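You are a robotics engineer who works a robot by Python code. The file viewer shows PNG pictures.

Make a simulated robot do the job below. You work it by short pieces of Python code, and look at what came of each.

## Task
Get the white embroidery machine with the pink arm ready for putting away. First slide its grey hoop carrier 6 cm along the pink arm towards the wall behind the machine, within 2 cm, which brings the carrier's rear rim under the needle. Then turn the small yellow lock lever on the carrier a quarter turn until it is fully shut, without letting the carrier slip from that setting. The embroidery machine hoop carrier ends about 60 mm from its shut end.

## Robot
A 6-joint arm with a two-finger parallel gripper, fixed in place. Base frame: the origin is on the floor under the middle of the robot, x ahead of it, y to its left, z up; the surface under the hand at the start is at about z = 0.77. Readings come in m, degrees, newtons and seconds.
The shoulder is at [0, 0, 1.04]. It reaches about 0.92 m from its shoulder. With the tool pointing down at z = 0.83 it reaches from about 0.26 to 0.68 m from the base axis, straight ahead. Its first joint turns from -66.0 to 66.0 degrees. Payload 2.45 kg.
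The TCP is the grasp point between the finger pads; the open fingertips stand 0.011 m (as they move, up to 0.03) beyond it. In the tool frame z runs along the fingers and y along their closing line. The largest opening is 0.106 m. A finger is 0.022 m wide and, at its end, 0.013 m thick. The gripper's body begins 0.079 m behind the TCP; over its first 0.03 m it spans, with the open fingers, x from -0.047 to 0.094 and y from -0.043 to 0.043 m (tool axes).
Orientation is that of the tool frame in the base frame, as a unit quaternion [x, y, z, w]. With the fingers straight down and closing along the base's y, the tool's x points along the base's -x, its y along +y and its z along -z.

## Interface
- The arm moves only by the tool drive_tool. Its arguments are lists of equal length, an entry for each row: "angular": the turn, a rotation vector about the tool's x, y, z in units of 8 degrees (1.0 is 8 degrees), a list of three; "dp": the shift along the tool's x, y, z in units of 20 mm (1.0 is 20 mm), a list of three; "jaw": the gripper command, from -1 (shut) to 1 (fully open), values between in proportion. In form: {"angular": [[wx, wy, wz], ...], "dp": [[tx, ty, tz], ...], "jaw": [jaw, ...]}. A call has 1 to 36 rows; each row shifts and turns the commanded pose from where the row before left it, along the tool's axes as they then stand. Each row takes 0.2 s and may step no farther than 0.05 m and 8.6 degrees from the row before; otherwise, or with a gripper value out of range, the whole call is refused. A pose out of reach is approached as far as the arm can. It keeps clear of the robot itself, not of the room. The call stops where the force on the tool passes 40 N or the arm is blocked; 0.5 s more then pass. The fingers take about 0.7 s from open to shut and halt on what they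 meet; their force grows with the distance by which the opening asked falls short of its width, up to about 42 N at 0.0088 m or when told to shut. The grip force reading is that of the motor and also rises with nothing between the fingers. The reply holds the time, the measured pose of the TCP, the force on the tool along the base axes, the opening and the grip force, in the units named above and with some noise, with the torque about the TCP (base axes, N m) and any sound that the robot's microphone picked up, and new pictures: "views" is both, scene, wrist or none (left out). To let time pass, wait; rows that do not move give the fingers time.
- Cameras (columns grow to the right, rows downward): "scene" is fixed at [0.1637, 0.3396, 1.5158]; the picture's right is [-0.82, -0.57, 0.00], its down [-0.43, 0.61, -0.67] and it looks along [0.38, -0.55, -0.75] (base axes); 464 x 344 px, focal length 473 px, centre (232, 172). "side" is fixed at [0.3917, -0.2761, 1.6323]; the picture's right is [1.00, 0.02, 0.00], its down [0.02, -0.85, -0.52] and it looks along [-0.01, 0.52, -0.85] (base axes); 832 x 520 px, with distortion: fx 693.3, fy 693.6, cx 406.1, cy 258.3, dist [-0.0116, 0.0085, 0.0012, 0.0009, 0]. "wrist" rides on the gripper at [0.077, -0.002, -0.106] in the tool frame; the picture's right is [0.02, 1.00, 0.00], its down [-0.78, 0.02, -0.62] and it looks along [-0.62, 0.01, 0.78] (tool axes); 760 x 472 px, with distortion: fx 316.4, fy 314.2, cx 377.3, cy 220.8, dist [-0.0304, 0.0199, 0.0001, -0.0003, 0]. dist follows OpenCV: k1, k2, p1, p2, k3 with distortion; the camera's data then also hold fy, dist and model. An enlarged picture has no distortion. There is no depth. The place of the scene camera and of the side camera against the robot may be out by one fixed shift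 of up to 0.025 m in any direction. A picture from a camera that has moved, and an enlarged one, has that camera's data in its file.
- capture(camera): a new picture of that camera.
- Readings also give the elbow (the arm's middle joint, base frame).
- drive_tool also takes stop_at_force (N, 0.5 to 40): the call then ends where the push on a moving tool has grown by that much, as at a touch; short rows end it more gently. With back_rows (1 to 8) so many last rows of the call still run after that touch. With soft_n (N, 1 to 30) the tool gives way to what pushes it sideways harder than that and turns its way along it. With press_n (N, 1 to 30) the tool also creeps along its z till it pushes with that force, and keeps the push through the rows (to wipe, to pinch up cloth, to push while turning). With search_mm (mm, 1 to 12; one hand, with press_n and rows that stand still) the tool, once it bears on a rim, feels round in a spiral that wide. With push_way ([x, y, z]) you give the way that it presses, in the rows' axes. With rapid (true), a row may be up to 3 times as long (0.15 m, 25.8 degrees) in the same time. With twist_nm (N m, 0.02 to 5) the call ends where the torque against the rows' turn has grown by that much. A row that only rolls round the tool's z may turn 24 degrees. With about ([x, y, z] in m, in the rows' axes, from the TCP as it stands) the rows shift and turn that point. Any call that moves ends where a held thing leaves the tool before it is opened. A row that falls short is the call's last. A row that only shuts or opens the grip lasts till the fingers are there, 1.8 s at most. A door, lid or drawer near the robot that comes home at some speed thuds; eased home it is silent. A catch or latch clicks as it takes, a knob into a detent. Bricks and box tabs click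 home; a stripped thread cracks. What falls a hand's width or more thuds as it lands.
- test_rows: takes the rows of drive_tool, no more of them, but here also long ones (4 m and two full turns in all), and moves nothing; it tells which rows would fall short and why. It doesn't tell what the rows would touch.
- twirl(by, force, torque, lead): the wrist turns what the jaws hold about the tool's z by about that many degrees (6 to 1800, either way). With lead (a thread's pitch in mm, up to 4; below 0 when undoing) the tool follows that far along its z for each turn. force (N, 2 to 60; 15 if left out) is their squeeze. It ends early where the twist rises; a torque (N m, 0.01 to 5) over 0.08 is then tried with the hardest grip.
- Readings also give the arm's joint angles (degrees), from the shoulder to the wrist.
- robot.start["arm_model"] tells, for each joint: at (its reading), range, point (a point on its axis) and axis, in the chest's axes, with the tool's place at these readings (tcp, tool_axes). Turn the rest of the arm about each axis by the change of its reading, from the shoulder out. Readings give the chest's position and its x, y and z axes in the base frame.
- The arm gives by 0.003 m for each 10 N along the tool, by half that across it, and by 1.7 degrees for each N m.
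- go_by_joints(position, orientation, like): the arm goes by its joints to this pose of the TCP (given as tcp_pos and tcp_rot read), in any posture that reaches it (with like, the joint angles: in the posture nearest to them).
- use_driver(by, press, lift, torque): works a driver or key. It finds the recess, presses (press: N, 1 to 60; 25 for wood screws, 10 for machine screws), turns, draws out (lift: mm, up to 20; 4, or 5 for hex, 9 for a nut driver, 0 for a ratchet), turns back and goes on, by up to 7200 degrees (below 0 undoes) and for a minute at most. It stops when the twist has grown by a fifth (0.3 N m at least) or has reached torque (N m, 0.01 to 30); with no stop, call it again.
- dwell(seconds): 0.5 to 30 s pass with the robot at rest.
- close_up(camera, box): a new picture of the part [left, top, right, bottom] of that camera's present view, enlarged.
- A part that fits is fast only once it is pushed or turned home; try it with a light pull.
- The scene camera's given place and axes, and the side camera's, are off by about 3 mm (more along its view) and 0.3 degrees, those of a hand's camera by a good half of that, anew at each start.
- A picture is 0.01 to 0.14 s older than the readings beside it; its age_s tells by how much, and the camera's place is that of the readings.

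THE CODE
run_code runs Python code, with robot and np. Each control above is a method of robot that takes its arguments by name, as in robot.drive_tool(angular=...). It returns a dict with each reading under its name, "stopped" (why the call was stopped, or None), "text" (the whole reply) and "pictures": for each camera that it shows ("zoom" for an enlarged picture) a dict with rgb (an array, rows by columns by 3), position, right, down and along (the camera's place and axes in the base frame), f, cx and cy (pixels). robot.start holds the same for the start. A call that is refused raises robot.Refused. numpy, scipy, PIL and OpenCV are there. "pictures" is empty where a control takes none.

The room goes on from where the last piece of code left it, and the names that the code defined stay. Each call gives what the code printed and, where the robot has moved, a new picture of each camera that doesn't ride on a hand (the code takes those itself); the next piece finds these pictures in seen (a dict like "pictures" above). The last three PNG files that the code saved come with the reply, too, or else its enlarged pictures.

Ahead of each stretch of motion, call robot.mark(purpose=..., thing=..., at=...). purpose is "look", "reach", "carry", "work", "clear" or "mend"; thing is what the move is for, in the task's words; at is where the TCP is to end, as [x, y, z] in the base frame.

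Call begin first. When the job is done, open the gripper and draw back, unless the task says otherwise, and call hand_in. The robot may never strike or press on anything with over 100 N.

Request:
begin()

```text
The code runs in /workdir/runs/start0.
time: 0.0
tcp_pos: [0.3466, -0.1824, 1.1341]
tcp_rot: [-0.001, 1.0, 0.0, 0.0]
wrist_force: [-0.1, 1.1, 0.4]
wrist_torque: [0.01, -0.05, 0.0]
finger_gap: 0.1064
grip_force: 0.1
joint angles: [27.8, 0.5, 0.0, 88.5, 0.1, 89.9, -27.8]
elbow: [0.0025, -0.0, 1.3545]
chest position: [-0.0003, -0.0001, 1.0387]
chest axes: [[1.0, 0.0, 0.0], [0.0, 1.0, 0.0], [0.0, 0.0, 1.0]]
at 0 s; pictures: scene, side
```

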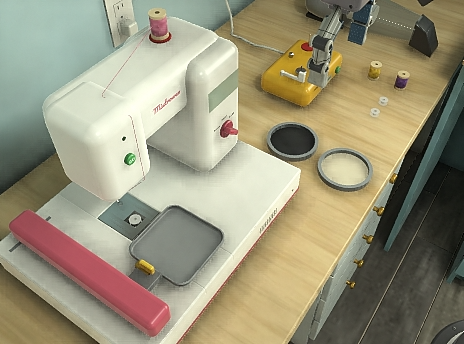

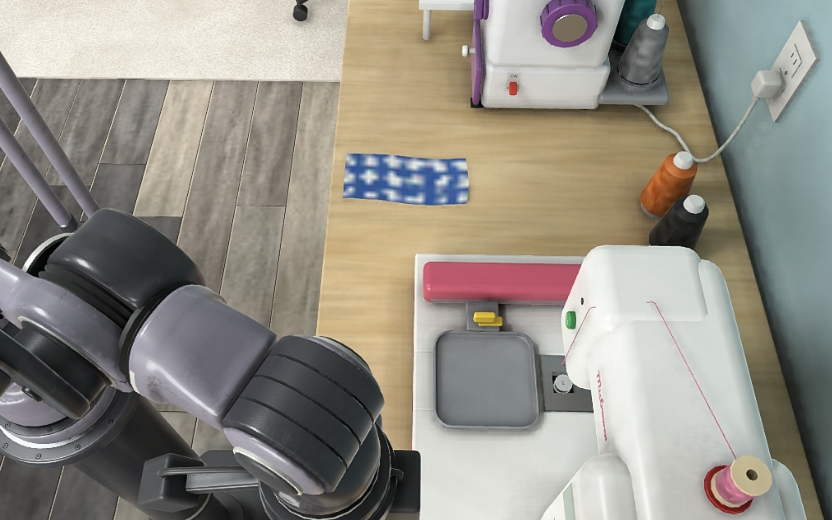

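```python
from PIL import Image
print(robot.start.keys())
print(robot.start['arm_model'])
for k,v in robot.start['pictures'].items():
    print(k,{a:b for a,b in v.items() if a!='rgb'})
a=robot.close_up(camera='side',box=[410,250,610,450]); 
za=a['pictures']['zoom']; print(za['rgb'].shape,{k:v for k,v in za.items() if k!='rgb'})
b=robot.close_up(camera='scene',box=[90,180,250,320]);
zb=b['pictures']['zoom']; print(zb['rgb'].shape,{k:v for k,v in zb.items() if k!='rgb'})
w=robot.capture(camera='wrist'); print(w['text'])
Image.fromarray(za['rgb']).save('a.png');Image.fromarray(zb['rgb']).save('b.png');Image.fromarray(w['pictures']['wrist']['rgb']).save('w.png')
```

```text
dict_keys(['stopped', 'text', 'time', 'tcp_pos', 'tcp_rot', 'wrist_force', 'wrist_torque', 'finger_gap', 'grip_force', 'joint angles', 'elbow', 'chest position', 'chest axes', 'pictures', 'arm_model'])
{'at': [27.77, 0.45, 0.0, 88.52, 0.08, 89.9, -27.83], 'range': [[-64.0, 64.0], [-52.0, 84.0], [0.0, 0.0], [28.0, 167.0], [-164.0, 164.0], [-115.0, 115.0], [-172.0, 172.0]], 'point': [[0.0, 0.0, -0.115], [0.0, 0.0, 0.0], [0.0007, -0.0003, 0.0936], [0.0022, -0.0012, 0.312], [0.2569, -0.1353, 0.3194], [0.3454, -0.1819, 0.3194], [0.3456, -0.1818, 0.2554]], 'axis': [[0.0, 0.0, -1.0], [0.0, 0.0, 0.0], [0.0, 0.0, 0.0], [0.0, 0.0, 0.0], [0.8849, -0.4659, 0.0], [0.4659, 0.8848, 0.0014], [0.0022, 0.0004, -1.0]], 'slides': [False, False, False, False, False, False, False], 'tcp': [0.3459, -0.1818, 0.0934], 'tool_axes': [[-1.0, -0.0011, -0.0022], [-0.0011, 1.0, 0.0004], [0.0022, 0.0004, -1.0]]}
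scene {'position': array([0.1637, 0.3396, 1.5158]), 'right': array([-0.82  , -0.5724,  0.    ]), 'down': array([-0.4267,  0.6112, -0.6667]), 'along': array([ 0.3816, -0.5466, -0.7454]), 'f': 472.6, 'cx': 232.0, 'cy': 172.0, 'age_s': 0.117}
wrist {'position': array([ 0.2694, -0.1851,  1.2388]), 'right': array([-2.220e-02,  9.997e-01, -4.000e-04]), 'down': array([0.781 , 0.0175, 0.6243]), 'along': array([ 0.6241,  0.0136, -0.7812]), 'f': 316.4, 'cx': 377.3, 'cy': 220.8, 'fy': 314.2, 'dist': array([-0.0304,  0.0199,  0.0001, -0.0003,  0.    ]), 'model': 'radial', 'age_s': 0.137}
side {'position': array([ 0.3917, -0.2761,  1.6323]), 'right': array([0.9998, 0.0208, 0.    ]), 'down': array([ 0.0177, -0.8522, -0.5229]), 'along': array([-0.0109,  0.5227, -0.8524]), 'f': 693.3, 'cx': 406.1, 'cy': 258.3, 'fy': 693.6, 'dist': array([-0.0116,  0.0085,  0.0012,  0.0009,  0.    ]), 'model': 'radial', 'age_s': 0.14}
(518, 832, 3) {'position': array([ 0.3917, -0.2761,  1.6323]), 'right': array([0.9998, 0.0208, 0.    ]), 'down': array([ 0.0177, -0.8522, -0.5229]), 'along': array([-0.0109,  0.5227, -0.8524]), 'f': 1797.5, 'cx': 146.5, 'cy': 21.5, 'age_s': 0.14}
(344, 464, 3) {'position': array([0.1637, 0.3396, 1.5158]), 'right': array([-0.82  , -0.5724,  0.    ]), 'down': array([-0.4267,  0.6112, -0.6667]), 'along': array([ 0.3816, -0.5466, -0.7454]), 'f': 1161.2, 'cx': 384.3, 'cy': -19.7, 'age_s': 0.117}
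taken
at 0 s; pictures: a.png, b.png, w.png
```

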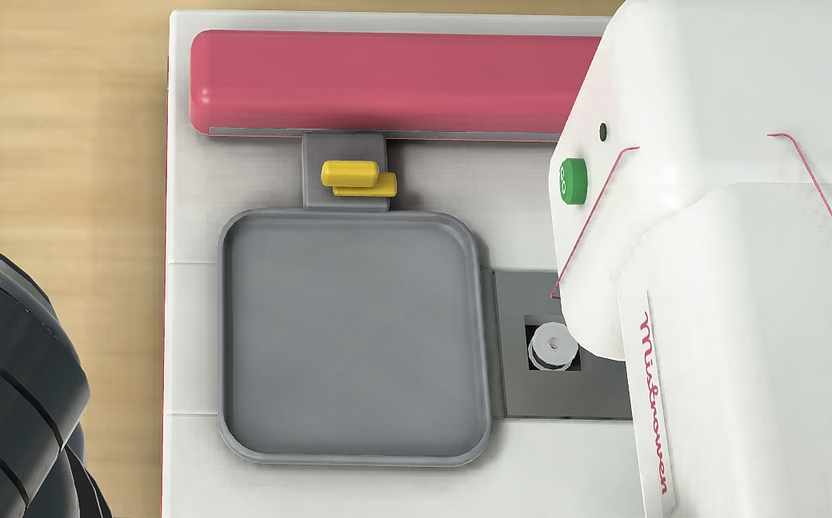

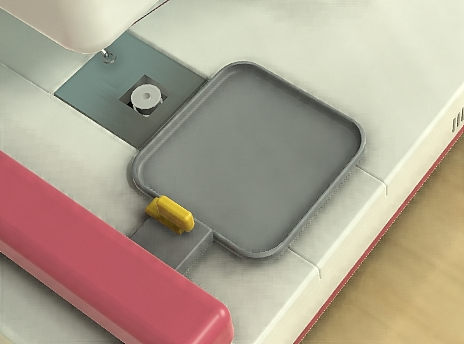

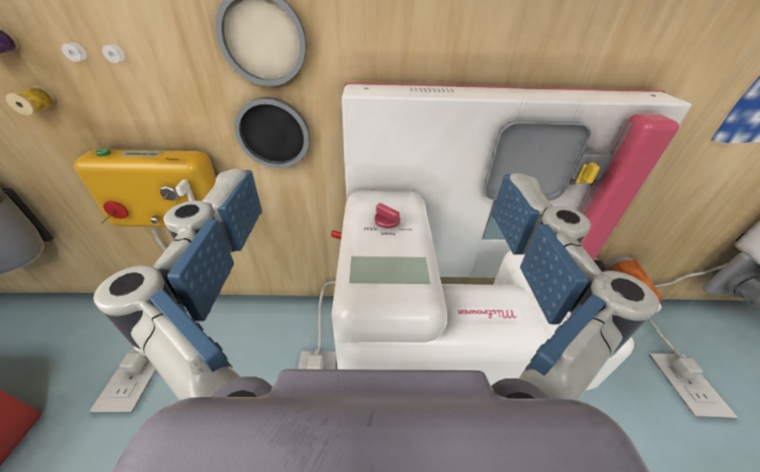

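```python
def cu(cam,box,name):
    z=robot.close_up(camera=cam,box=box)['pictures']['zoom']
    im=Image.fromarray(z['rgb']);
    im.save(name)
    print(name,z['rgb'].shape,z['f'],z['cx'],z['cy'])
    return z
s1=cu('side',[450,290,530,340],'a.png')
c1=cu('scene',[120,245,176,287],'b.png')
w1=cu('wrist',[545,143,635,199],'w.png')
```

```text
a.png (518, 832, 3) 7184.0 -453.2 -327.7
b.png (344, 464, 3) 3870.5 920.0 -597.9
w.png (473, 760, 3) 2613.7 -1395.8 655.2
at 0 s; pictures: a.png, b.png, w.png
```

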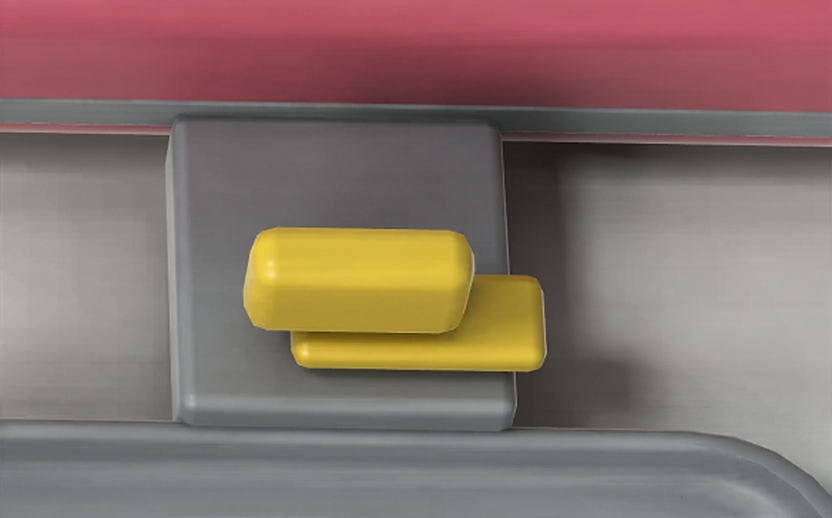

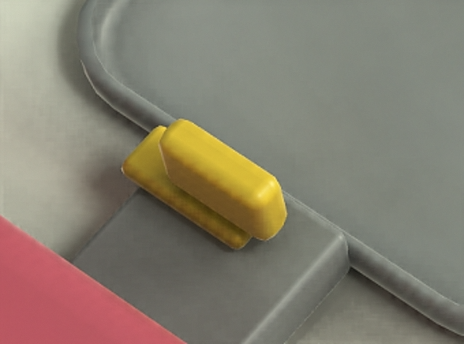

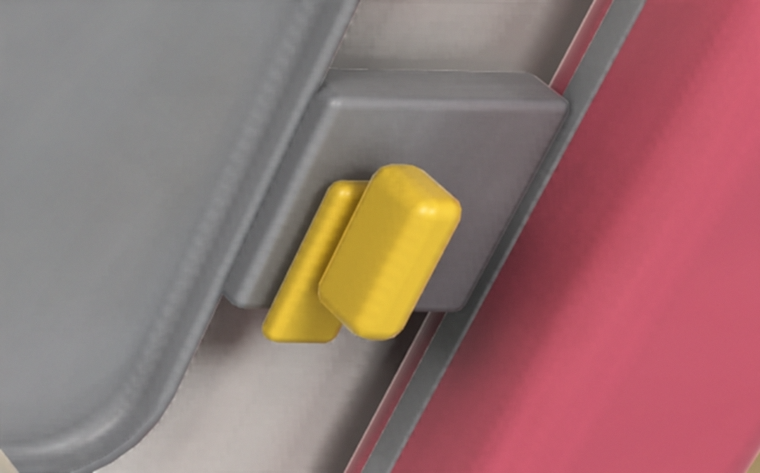

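```python
import cv2
from scipy.spatial.transform import Rotation as Rot
def ray(c,u,v):
    fx=c['f'];fy=c.get('fy',fx)
    if 'dist' in c and c['dist'] is not None:
        K=np.array([[fx,0,c['cx']],[0,fy,c['cy']],[0,0,1.]])
        x,y=cv2.undistortPoints(np.array([[[u,v]]],float),K,np.array(c['dist'],float))[0,0]
    else: x,y=(u-c['cx'])/fx,(v-c['cy'])/fy
    d=x*np.array(c['right'])+y*np.array(c['down'])+np.array(c['along'])
    return np.array(c['position'],float),d/np.linalg.norm(d)
def tri(*obs):
    A=np.zeros((3,3));b=np.zeros(3);R=[ray(*o) for o in obs]
    for p,d in R:
        M=np.eye(3)-np.outer(d,d);A+=M;b+=M@p
    X=np.linalg.solve(A,b)
    return X.round(4),[round(float(np.linalg.norm(np.cross(X-p,d))),4) for p,d in R]
def onz(c,u,v,z):
    p,d=ray(c,u,v);return (p+d*(z-p[2])/d[2]).round(4)
def proj(c,X):
    r=np.array(X)-np.array(c['position']);x=r@c['right']/(r@c['along']);y=r@c['down']/(r@c['along'])
    if 'dist' in c and c['dist'] is not None:
        k1,k2,p1,p2,k3=c['dist'];r2=x*x+y*y;k=1+k1*r2+k2*r2*r2+k3*r2**3
        x,y=x*k+2*p1*x*y+p2*(r2+2*x*x),y*k+p1*(r2+2*y*y)+2*p2*x*y
    return np.array([c['cx']+c['f']*x,c['cy']+c.get('fy',c['f'])*y])
pts={'wingc':((359,279),(222,179),(390,252)),
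'bracket front-y-':((185,407),(339,236),(334,100)),
'tonguetip top':((537,315),(143,148),(303,338))}
for k,(s,c,w_) in pts.items():
    print(k,'s+c',tri((s1,*s),(c1,*c)),'s+w',tri((s1,*s),(w1,*w_)),'c+w',tri((c1,*c),(w1,*w_)))
s2=cu('side',[520,230,780,440],'a.png')
c2=cu('scene',[20,50,220,250],'b.png')
w2=cu('wrist',[460,80,720,280],'w.png')
```

```text
wingc s+c (array([0.4818, 0.1064, 0.879 ]), [0.0033, 0.0033]) s+w (array([0.481 , 0.1151, 0.8587]), [0.0003, 0.0003]) c+w (array([0.4808, 0.1065, 0.8728]), [0.0067, 0.0067])
bracket front-y- s+c (array([0.4628, 0.0971, 0.8634]), [0.0038, 0.0038]) s+w (array([0.461 , 0.1047, 0.8441]), [0.0002, 0.0002]) c+w (array([0.462 , 0.0971, 0.8574]), [0.0067, 0.0067])
tonguetip top s+c (array([0.5035, 0.1067, 0.8697]), [0.0031, 0.0031]) s+w (array([0.5036, 0.1155, 0.849 ]), [0.0001, 0.0001]) c+w (array([0.5027, 0.1067, 0.8632]), [0.0066, 0.0066])
a.png (518, 832, 3) 1709.9 -186.2 70.4
b.png (344, 464, 3) 812.8 399.0 209.8
w.png (473, 760, 3) 733.8 -117.1 332.7
at 0 s; pictures: a.png, b.png, w.png
```

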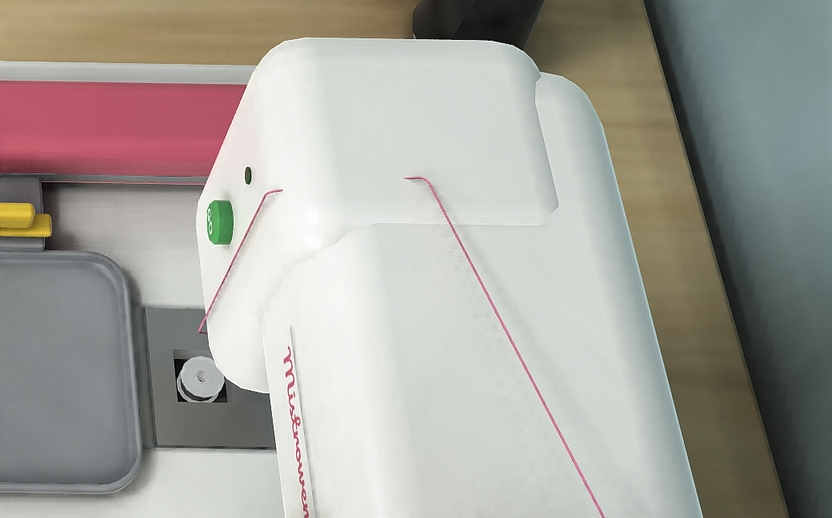

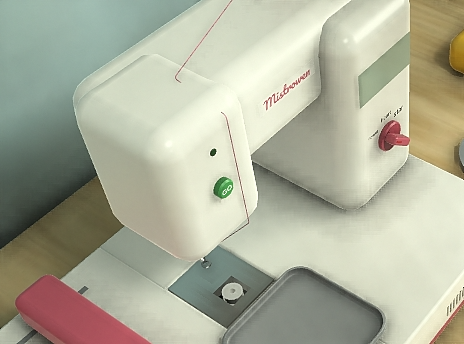

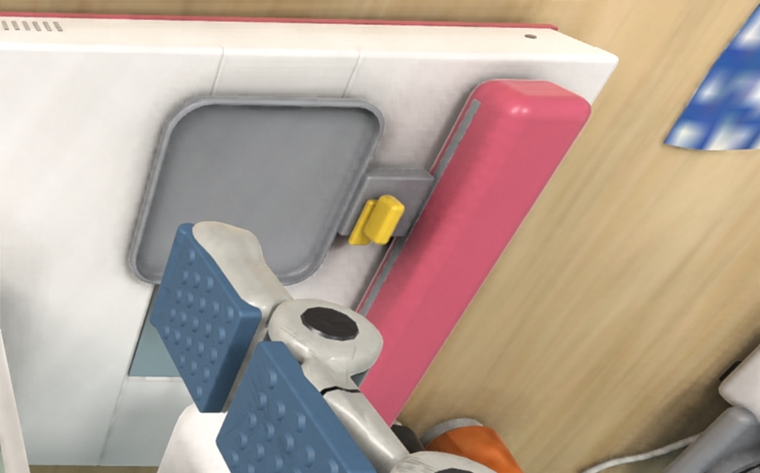

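```python
def cu2(cam,box,name,scale=1):
    z=robot.close_up(camera=cam,box=box)['pictures']['zoom']
    z=dict(z)
    if scale!=1:
        z['rgb']=cv2.resize(z['rgb'],None,fx=scale,fy=scale,interpolation=cv2.INTER_CUBIC)
        z['f']*=scale; z['cx']=z['cx']*scale; z['cy']=z['cy']*scale
    Image.fromarray(z['rgb']).save(name)
    print(name,z['rgb'].shape,z['f'],z['cx'],z['cy'])
    return z
c3=cu2('scene',[200,30,420,195],'a.png',2)
w3=cu2('wrist',[0,0,420,260],'b.png',1.5)
c4=cu2('scene',[80,130,310,344],'w.png',2)
```

```text
a.png (688, 928, 3) 1970.4 138.8 592.0
b.png (710, 1140, 3) 847.6500000000001 1018.0500000000001 602.4000000000001
w.png (688, 928, 3) 1519.2 583.0 135.0
at 0 s; pictures: a.png, b.png, w.png
```

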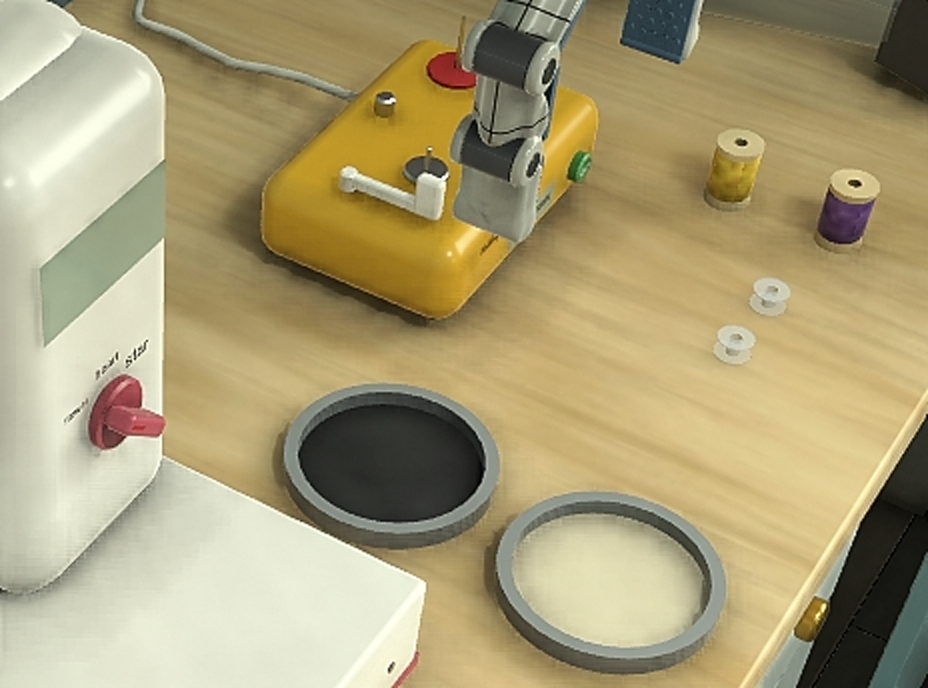

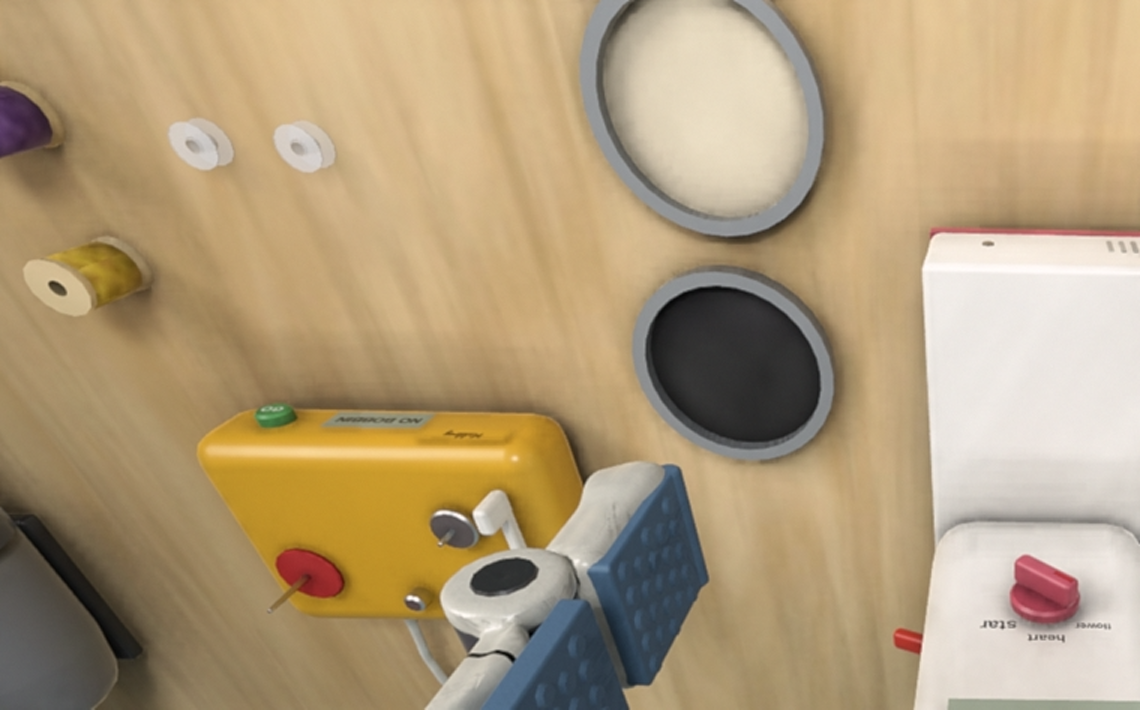

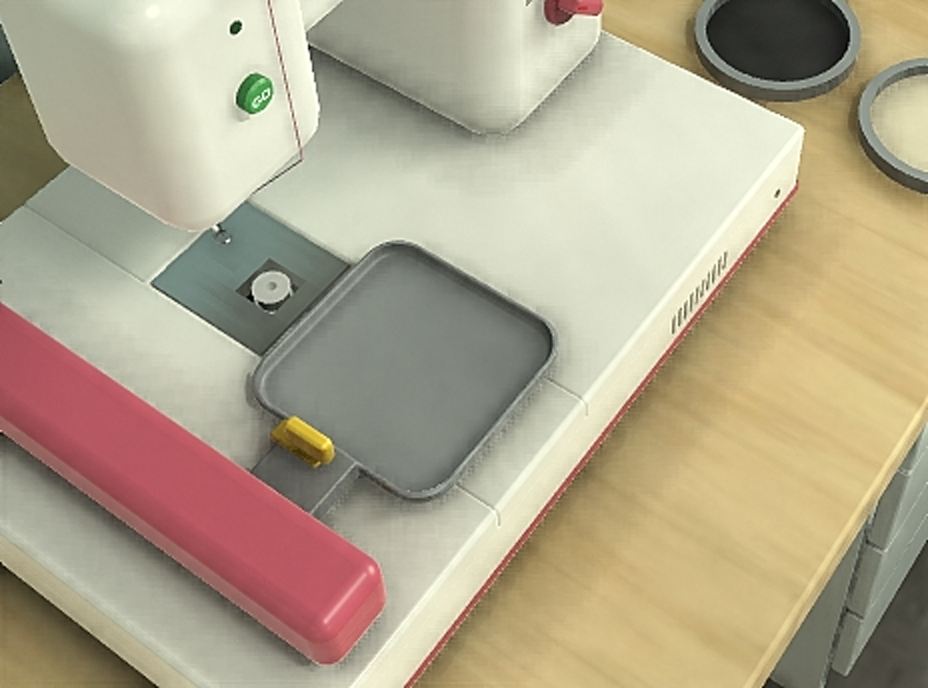

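```python
from scipy.optimize import least_squares
S0=robot.start['pictures']['side'];C0=robot.start['pictures']['scene'];W0=robot.start['pictures']['wrist']
obs={
'wingc':[('s',s1,359,279),('c',c1,222,179),('w',w1,390,252)],
'brk':[('s',s1,185,407),('c',c1,339,236),('w',w1,334,100)],
'yspool':[('c',c3,741,143),('w',w3,58,288)],
'bob1':[('c',c3,771,290),('w',w3,192,145)],
'bob2':[('c',c3,735,338),('w',w3,298,147)],
'bedFR':[('c',c3,423,583),('w',w3,924,267)],
'screwR':[('c',c3,391,667),('w',w3,988,243)],
'ring1':[('c',c3,392,459),('w',w3,729,366)],
'seam1':[('c',c4,586,403),('w',w2,222,50),('s',za,166,414)],
'seam2':[('c',c4,498,512),('w',w2,358,53),('s',za,169,263)],
'bedFL':[('s',za,171,11),('w',w2,617,59)],
'bobbin':[('s',za,553,343),('c',zb,147,95)],
'hole':[('s',za,603,131),('c',c4,236,27)],
'go':[('s',za,565,181),('c',c4,260,98)],
'thread':[('s',za,552,297),('c',c4,302,160)],
'threadtop':[('s',s2,406,179),('c',c2,179,82)],
'spool':[('s',S0,751,475),('c',C0,157,12)],
'pin':[('c',c3,464,17),('w',w3,269,611)],
}
def adj(c,dt,dr):
    c=dict(c);R=Rot.from_rotvec(dr)
    c['position']=np.array(c['position'])+dt
    for k in('right','down','along'):c[k]=R.apply(np.array(c[k]))
    return c
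def bundle(obs,extra=None):
    names=list(obs)
    X0=np.array([tri(*[o[1:] for o in obs[n]])[0] for n in names])
    def cams(p):
        return {'s':(p[0:3]+p[3:6],p[6:9]),'c':(p[0:3]+p[9:12],p[12:15]),'w':(p[15:18],p[18:21])}
    def res(p):
        cm=cams(p);X=p[21:].reshape(-1,3);r=[]
        for n,x in zip(names,X):
            for k,c,u,v in obs[n]:
                o,d=ray(adj(c,*cm[k]),u,v)
                e=np.cross(x-o,d)
                r+=list(e/0.0008)
        r+=list(p[0:3]/0.015)+list(p[3:6]/0.003)+list(p[9:12]/0.003)+list(p[15:18]/0.0017)
        r+=list(p[6:9]/0.005)+list(p[12:15]/0.005)+list(p[18:21]/0.003)
        return np.array(r)
    s=least_squares(res,np.r_[np.zeros(21),X0.ravel()])
    cov=np.linalg.inv(s.jac.T@s.jac);sd=np.sqrt(np.diag(cov))
    print('cost',s.cost,'shift',s.x[:3].round(4))
    for i,n in enumerate(names):print(n,s.x[21+3*i:24+3*i].round(4),sd[21+3*i:24+3*i].round(4))
    return cams(s.x),dict(zip(names,s.x[21:].reshape(-1,3)))
CM,P=bundle(obs);print(CM)
```

```text
cost 6.256176851733772 shift [-0.0025  0.0014 -0.0112]
wingc [0.477  0.1091 0.8675] [0.0029 0.0035 0.0039]
brk [0.458  0.0998 0.8518] [0.0028 0.0035 0.004 ]
yspool [ 0.4209 -0.6603  0.8101] [0.0042 0.0121 0.0104]
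bob1 [ 0.3615 -0.5829  0.7792] [0.0029 0.0077 0.0083]
bob2 [ 0.3611 -0.5312  0.7804] [0.0027 0.0062 0.0075]
bedFR [ 0.394  -0.2254  0.8358] [0.0025 0.0022 0.0048]
screwR [ 0.3909 -0.1966  0.8068] [0.0025 0.0022 0.0049]
ring1 [ 0.4722 -0.3468  0.7724] [0.0031 0.003  0.0058]
seam1 [0.3929 0.001  0.835 ] [0.0024 0.0029 0.0041]
seam2 [0.3931 0.0751 0.8351] [0.0025 0.0033 0.0041]
bedFL [0.3923 0.2144 0.8382] [0.0026 0.0048 0.0051]
bobbin [0.5714 0.0383 0.8378] [0.0035 0.0032 0.0042]
hole [0.55   0.0391 1.0435] [0.0031 0.0033 0.0029]
go [0.5445 0.0393 1.0022] [0.0031 0.0033 0.003 ]
thread [0.5499 0.0189 0.9367] [0.0032 0.0032 0.0033]
threadtop [0.5971 0.0194 1.0798] [0.0034 0.0033 0.0028]
spool [ 0.6334 -0.1415  1.1227] [0.0037 0.003  0.0028]
pin [ 0.5816 -0.6015  0.8669] [0.0053 0.0073 0.0065]
{'s': (array([-0.00160544,  0.00227048, -0.00851075]), array([ 0.00019675, -0.0006604 ,  0.00205378])), 'c': (array([-0.00355324,  0.00055888, -0.01438746]), array([ 0.00100098,  0.0027812 , -0.00292119])), 'w': (array([ 3.24805645e-05, -1.78145085e-05,  1.44173938e-04]), array([ 0.00159362, -0.00017682, -0.00050488]))}
at 0 s; pictures: none, as the robot has not moved
```

```python
A=lambda k,c:adj(c,*CM[k])
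print('head top far',onz(A('s',s2),400,38,1.075),'near',onz(A('s',s2),450,224,1.07))
print('head bottom near',onz(A('s',s2),255,391,0.935),'front',onz(A('s',s2),197,230,0.95))
print('head bottom scene',onz(A('c',c4),120,195,0.935),onz(A('c',c4),195,230,0.935))
for n,(u,v) in {'brk FL':(178,118),'brk BL':(500,125),'brk FR':(180,412),'brk BR':(514,415)}.items(): print(n,onz(A('s',s1),u,v,0.852))
for n,(u,v) in {'wing front':(244,290),'wing back':(474,270)}.items(): print(n,onz(A('s',s1),u,v,0.8675))
for n,(u,v) in {'tongue f':(292,355),'tongue b':(546,355),'tongue b2':(540,278)}.items(): print(n,onz(A('s',s1),u,v,0.857))
print('pink',tri((A('s',za),204,95),(A('w',w2),518,110),(A('c',c4),371,570)))
print('pink edge',onz(A('s',za),215,31,0.872),onz(A('s',za),595,37,0.872),onz(A('s',za),215,128,0.85),onz(A('s',za),555,133,0.85))
print('rim rear',onz(A('s',za),482,340,0.845),'front',onz(A('s',za),222,340,0.845))
print('needle',onz(A('c',zb),109,57,0.836),onz(A('c',zb),109,57,0.85))
def Rtool(theta,yaw=0):
    R0=Rot.from_matrix(np.array([[-1,0,0],[0,1,0],[0,0,-1.]]).T)
    return Rot.from_euler('z',yaw,degrees=True)*Rot.from_euler('y',-theta,degrees=True)*R0
print(Rtool(28).as_matrix().round(3))
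def rows_from(p0,R0,poses,jaws):
    ang=[];dp=[];p=np.array(p0,float);R=R0
    for q,Q in poses:
        dp.append((R.inv().apply(np.array(q)-p)/0.02).tolist())
        ang.append((np.degrees((R.inv()*Q).as_rotvec())/8).tolist())
        p=np.array(q,float);R=Q
    return dict(angular=ang,dp=dp,jaw=[float(j) for j in jaws])
p0=np.array(robot.start['tcp_pos']);R0=Rot.from_quat(robot.start['tcp_rot'])
Wc=np.array([0.477,0.109,0.8675]);th=27
def gp(W,yaw,back): 
    R=Rtool(th,yaw);return W-R.apply([0,0,back]),R
poses=[gp(Wc,0,0.085),gp(Wc,0,0.025),gp(Wc+[0.06,0,0],0,0.025)]+[gp(Wc+[0.06,0,0],-a,0.025) for a in(15,30,45,60,75,95)]+[gp(Wc+[0.06,0,0],-95,0.12)]
print(robot.test_rows(**rows_from(p0,R0,poses,[0]*len(poses)))['text'])
g1=cu2('scene',[270,0,400,98],'a.png',2)
g2=cu2('side',[100,300,450,520],'b.png')
```

```text
head top far [0.6058 0.0825 1.075 ] near [0.6133 0.0063 1.07  ]
head bottom near [ 0.5715 -0.0064  0.935 ] front [0.5505 0.0615 0.95  ]
head bottom scene [0.6078 0.0847 0.935 ] [0.5629 0.0795 0.935 ]
brk FL [0.4578 0.1379 0.852 ]
brk BL [0.4969 0.1379 0.852 ]
brk FR [0.4572 0.0985 0.852 ]
brk BR [0.4967 0.099  0.852 ]
wing front [0.4637 0.107  0.8675]
wing back [0.4908 0.1103 0.8675]
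tongue f [0.4702 0.1038 0.857 ]
tongue b [0.5002 0.1045 0.857 ]
tongue b2 [0.5    0.1147 0.857 ]
pink (array([0.4083, 0.145 , 0.8738]), [0.0007, 0.0005, 0.0003])
pink edge [0.4137 0.1827 0.872 ] [0.5991 0.1836 0.872 ] [0.4145 0.1407 0.85  ] [0.5799 0.1418 0.85  ]
rim rear [0.5374 0.0362 0.845 ] front [0.4182 0.0334 0.845 ]
needle [0.618  0.0279 0.836 ] [0.6084 0.0345 0.85  ]
[[-0.883  0.     0.469]
 [ 0.     1.     0.   ]
 [-0.469  0.    -0.883]]
every row is in reach
a.png (688, 928, 3) 3317.6 -259.2 1207.6
b.png (518, 832, 3) 1630.6 725.5 -97.9
at 0 s; pictures: scene, side, a.png, b.png
```

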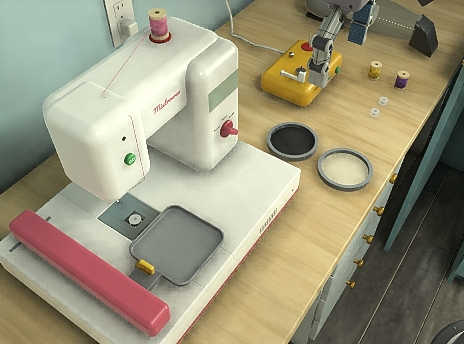

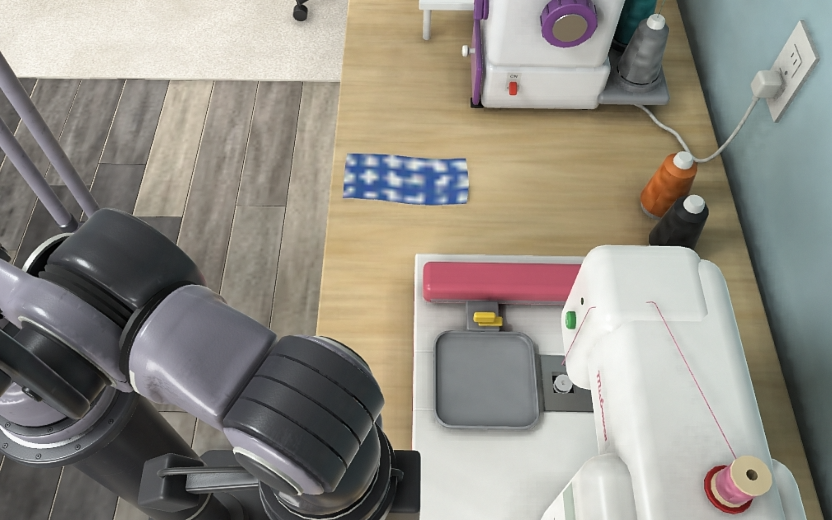

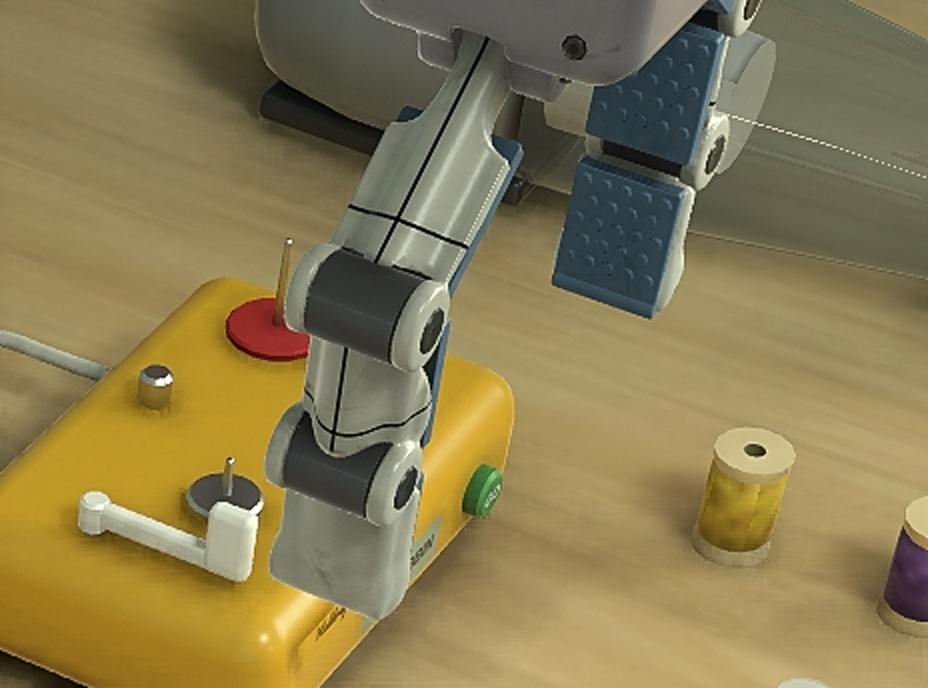

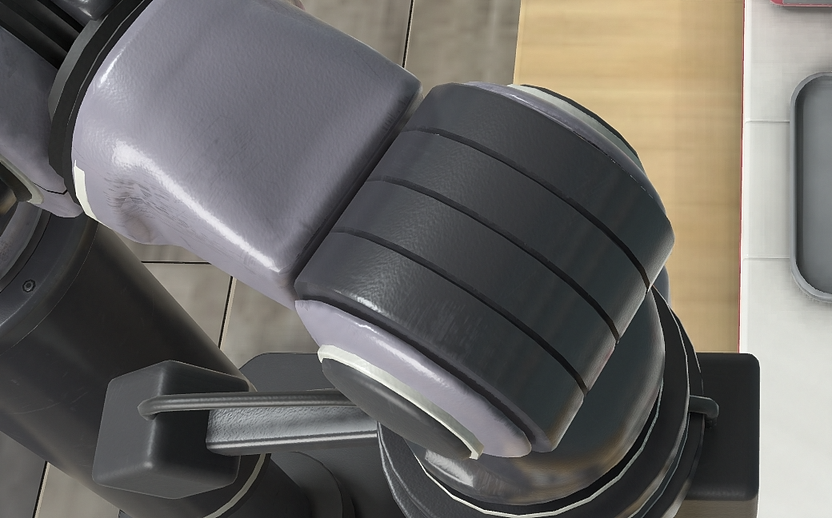

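```python
from scipy.spatial.transform import Slerp
pg,Rg=gp(Wc,0,0.08)
pc=gp(Wc,0,0.17)[0]
N=16
ts=np.arange(1,N+1)/N; ss=ts*ts*(3-2*ts)
sl=Slerp([0,1],Rot.concatenate([R0,Rg]))
poses=[((1-s)**2*p0+2*s*(1-s)*pc+s*s*pg,sl(s)) for s in ss]
J=-0.5
jaws=[1+(J-1)*s for s in ss]
rows=rows_from(p0,R0,poses,jaws)
print(max(np.linalg.norm(rows['dp'],axis=1))*0.02, robot.test_rows(**rows)['text'])
robot.mark(purpose='reach',thing='yellow lock lever on the hoop carrier',at=pg.tolist())
r=robot.drive_tool(**rows,views='wrist');print(r['text'],pg,Rg.as_quat())
W1=r['pictures']['wrist'];Image.fromarray(W1['rgb']).save('w.png')
```

```text
0.04081320944526239 every row is in reach
time: 3.5
tcp_pos: [0.4385, 0.109, 0.9376]
tcp_rot: [0.002, 0.972, 0.001, 0.235]
wrist_force: [0.5, 0.4, -0.4]
wrist_torque: [0.03, 0.01, 0.01]
finger_gap: 0.0263
grip_force: 0.0
joint angles: [-18.0, 10.1, 0.0, 136.4, -9.1, 64.2, 20.3]
elbow: [0.052, 0.0176, 1.3484]
joints allow a turn about the tool's z of: [150.0, -190.0]
chest position: [-0.0003, -0.0001, 1.0387]
chest axes: [[1.0, 0.0, 0.0], [0.0, 1.0, 0.0], [0.0, 0.0, 1.0]] [0.44068076 0.109      0.93878052] [0.         0.97236992 0.         0.23344536]
at 4 s; pictures: scene, side, w.png
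```

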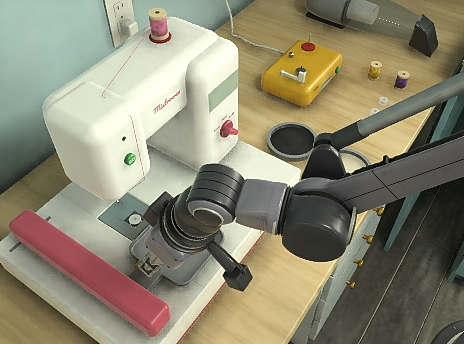

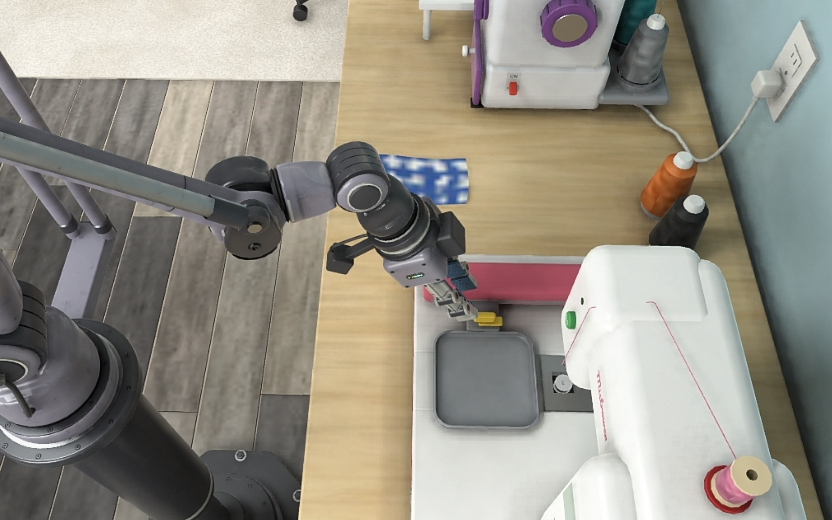

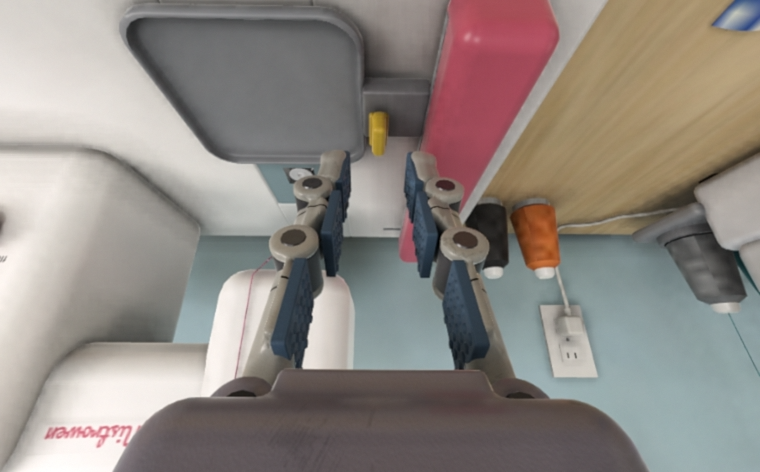

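```python
w4=cu2('wrist',[310,65,470,185],'a.png',1.5)
s4=cu2('side',[410,260,530,340],'b.png')
c5=cu2('scene',[115,225,195,285],'w.png',2)
print({k:v for k,v in w4.items() if k!='rgb'})
```

```text
a.png (710, 1140, 3) 1835.8500000000001 495.29999999999995 917.8499999999999
b.png (518, 832, 3) 4492.8 1.8 -10.8
w.png (688, 928, 3) 5418.8 1347.0 -607.8
{'position': array([0.3226, 0.108 , 0.9969]), 'right': array([-0.0156,  0.9998, -0.0083]), 'down': array([0.4119, 0.014 , 0.9111]), 'along': array([ 0.9111,  0.0108, -0.4121]), 'f': 1835.8500000000001, 'cx': 495.29999999999995, 'cy': 917.8499999999999, 'age_s': 0.129}
at 4 s; pictures: a.png, b.png, w.png
```

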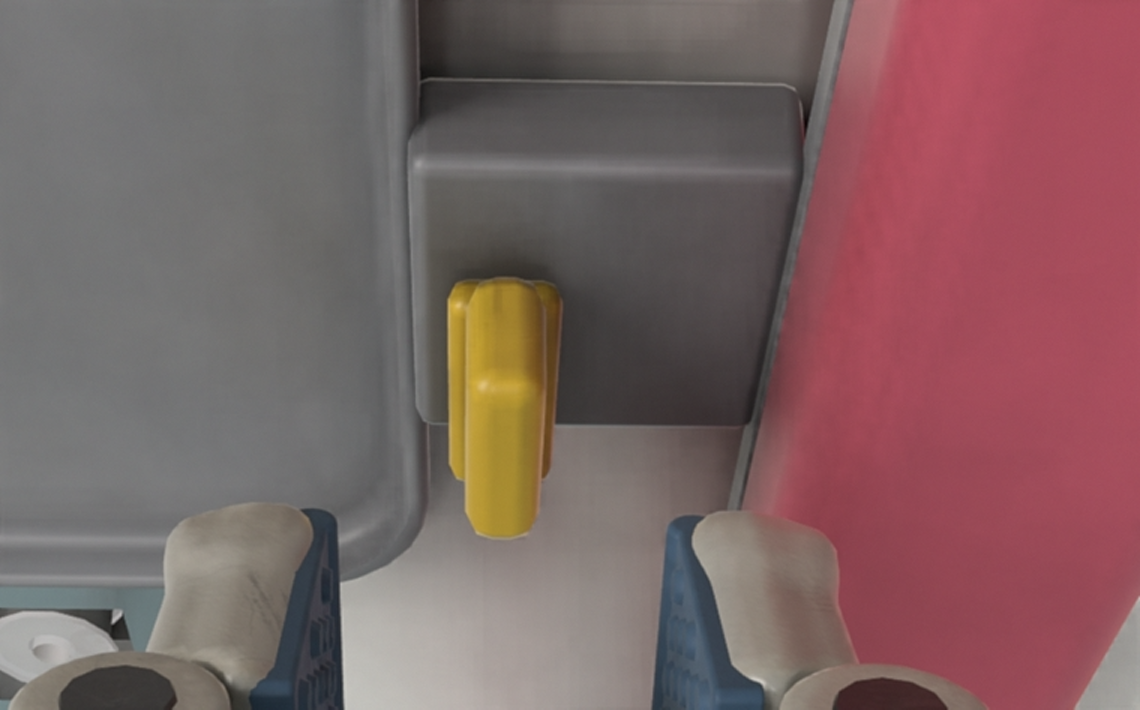

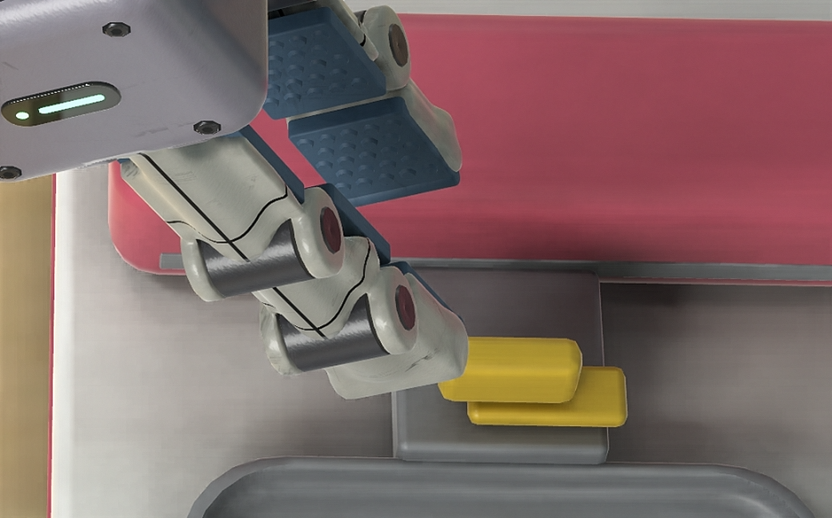

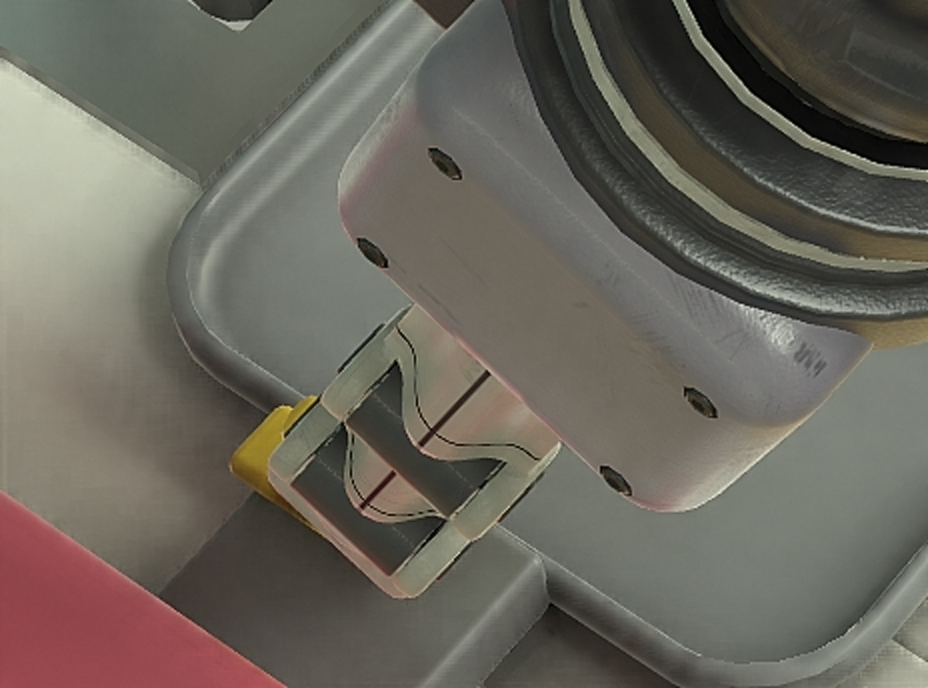

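```python
obs['wingc'].append(('w',w4,504,410))
obs['brk'].append(('w',w4,420,162))
obs['bobbin'].append(('w',w4,46,649))
obs['tipLo']=[('w',w4,672,519),('s',s4,356,207)]
obs['brkBL']=[('w',w4,748,423),('s',s1,499,126),('w',w1,463,310)]
obs['brkFL']=[('w',w4,797,170),('s',s1,178,119),('w',w1,566,102)]
CM,P=bundle(obs)
pt=np.array(r['tcp_pos']);Rt=Rot.from_quat(r['tcp_rot'])
print('tip in tool',Rt.inv().apply(P['tipLo']-pt))
def ony(c,u,v,y):
    p,d=ray(c,u,v);return (p+d*(y-p[1])/d[1]).round(4)
print('tipHi',Rt.inv().apply(ony(A('s',s4),458,183,P['tipLo'][1])-pt))
# wrist only: the tip corner on plane x_tool=0.011
for u,v in[(672,518),(333,511)]:
    o,d=ray(w4,u,v);o=Rt.inv().apply(o-pt);d=Rt.inv().apply(d);print(o+d*(0.011-o[0])/d[0])
# rounded-box fits to silhouettes
def boxdist(c,h,rad,o,d):
    t0=(c-o)@d;T=t0+np.linspace(-0.03,0.03,601);Q=np.abs(o+T[:,None]*d-c)-(h-rad)
    return (np.linalg.norm(np.maximum(Q,0),axis=1)+np.minimum(Q.max(1),0)-rad).min()
sil=[('s',s1,[(275,227),(440,230),(468,240),(474,268),(462,318),(440,333),(270,331),(245,305),(247,268),(258,237)]),
('w',w1,[(395,164),(420,169),(459,202),(458,228),(400,330),(380,340),(355,334),(321,298),(322,278),(374,175)]),
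('c',c1,[(180,119),(275,177),(286,205),(280,230),(262,239),(168,177),(160,145),(167,127)]),
('w',w4,[(505,277),(467,310),(465,400),(466,515),(500,538),(537,520),(544,400),(544,310)])]
def fitbox(sil,x0):
    R_=[ray(A(k,c),u,v) for k,c,L in sil for u,v in L]
    s=least_squares(lambda p:[boxdist(p[:3],p[3:6],p[6],o,d)*1000 for o,d in R_],x0,x_scale=0.001,diff_step=1e-4)
    print(s.x.round(4),np.abs(s.fun).max());return s.x
wing=fitbox(sil,[0.477,0.109,0.8675,0.013,0.004,0.007,0.003])
sil2=[('s',s1,[(292,345),(305,367),(530,371),(546,350),(543,290),(525,275)]),('w',w1,[(345,180),(328,190),(263,325),(275,342),(325,342)]),('c',c1,[(160,126),(123,165),(128,180),(235,249)]),('w',w4,[(448,300),(450,465),(460,480),(550,468),(562,300),(550,282),(460,281)])]
tong=fitbox(sil2,[0.485,0.109,0.856,0.015,0.006,0.002,0.0015])
print('head sides',ony(A('w',W1),353,330,0.084), [ (lambda o,d:(o+d*(0.57-o[0])/d[0]).round(4))(*ray(A('w',W1),u,v)) for u,v in[(354,330),(210,330),(280,271)]])
```

```text
cost 8.509788913788407 shift [-0.0017  0.0023 -0.0104]
wingc [0.4782 0.1106 0.868 ] [0.0022 0.0019 0.0021]
brk [0.4593 0.1015 0.8523] [0.0022 0.0019 0.0021]
yspool [ 0.4207 -0.6574  0.8107] [0.0038 0.0105 0.0088]
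bob1 [ 0.3617 -0.5808  0.7793] [0.0027 0.0064 0.0066]
bob2 [ 0.3615 -0.5295  0.7802] [0.0025 0.0051 0.0057]
bedFR [ 0.3949 -0.2245  0.8352] [0.0022 0.0021 0.0029]
screwR [ 0.3919 -0.1955  0.8062] [0.0022 0.0021 0.0028]
ring1 [ 0.4731 -0.3459  0.7717] [0.0025 0.0027 0.0035]
seam1 [0.394  0.0025 0.8351] [0.0021 0.002  0.0023]
seam2 [0.3942 0.0767 0.8353] [0.0021 0.0019 0.0023]
bedFL [0.3934 0.2157 0.8393] [0.0023 0.0033 0.0039]
bobbin [0.5724 0.0397 0.8386] [0.0024 0.002  0.0021]
hole [0.5509 0.0404 1.0443] [0.0024 0.0021 0.0024]
go [0.5454 0.0406 1.003 ] [0.0024 0.0021 0.0024]
thread [0.5509 0.0203 0.9374] [0.0024 0.0021 0.0023]
threadtop [0.598  0.0207 1.0806] [0.0025 0.0022 0.0025]
spool [ 0.6342 -0.1403  1.1233] [0.0027 0.0025 0.0026]
pin [ 0.5823 -0.6015  0.8658] [0.0041 0.006  0.0048]
tipLo [0.4472 0.124  0.9048] [0.0023 0.0019 0.0022]
brkBL [0.4976 0.1398 0.8531] [0.0024 0.0019 0.0023]
brkFL [0.4588 0.1393 0.8529] [0.0023 0.0019 0.0024]
tip in tool [0.00736584 0.01492785 0.0331663 ]
tipHi [-0.0129115   0.01502375  0.03253521]
[0.011      0.01395892 0.02709706]
[ 0.011      -0.01271375  0.02708652]
[0.4782 0.1104 0.868  0.013  0.004  0.0082 0.0034] 0.36121433346581217
[ 0.4862  0.1105  0.8575  0.015   0.006   0.0009 -0.0033] 0.630719959241527
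head sides [0.7279 0.084  0.9617] [array([0.57  , 0.0941, 0.9755]), array([ 0.57  , -0.0127,  0.9765]), array([0.57  , 0.0335, 0.9308])]
at 4 s; pictures: none, as the robot has not moved
```

```python
cmd=(pg.copy(),Rg)
def ease(N):
    t=np.arange(1,N+1)/N;return t*t*(3-2*t)
def show(r):
    print({k:r[k] for k in r if k in('stopped','time','tcp_pos','tcp_rot','wrist_force','wrist_torque','finger_gap','grip_force','joint angles')})
tgt=np.array([0.4656,0.1095,0.8935])
poses=[(cmd[0]+(tgt-cmd[0])*s,Rg) for s in ease(8)]
robot.mark(purpose='reach',thing='yellow lock lever on the hoop carrier',at=tgt.tolist())
r=robot.drive_tool(**rows_from(*cmd,poses,[J]*8),stop_at_force=6,views='wrist');print(r['text'])
cmd=(tgt,Rg)
w5=cu2('wrist',[310,100,470,220],'a.png',1.5);print(w5['position'])
s5=cu2('side',[440,275,530,340],'b.png')
```

```text
time: 6.2
tcp_pos: [0.4649, 0.1094, 0.8919]
tcp_rot: [0.002, 0.972, 0.001, 0.235]
wrist_force: [-0.1, 0.4, 0.6]
wrist_torque: [-0.01, 0.01, 0.01]
finger_gap: 0.0263
grip_force: 0.1
joint angles: [-16.9, 21.3, 0.0, 145.2, -8.5, 64.1, 19.0]
elbow: [0.1103, 0.0348, 1.3265]
joints allow a turn about the tool's z of: [150.0, -190.0]
chest position: [-0.0003, -0.0001, 1.0387]
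chest axes: [[1.0, 0.0, 0.0], [0.0, 1.0, 0.0], [0.0, 0.0, 1.0]]
a.png (710, 1140, 3) 1843.8000000000002 494.84999999999997 713.25
[0.3491 0.1076 0.9521]
b.png (518, 832, 3) 5531.8 -213.5 -133.1
at 6 s; pictures: scene, side, a.png, b.png
```

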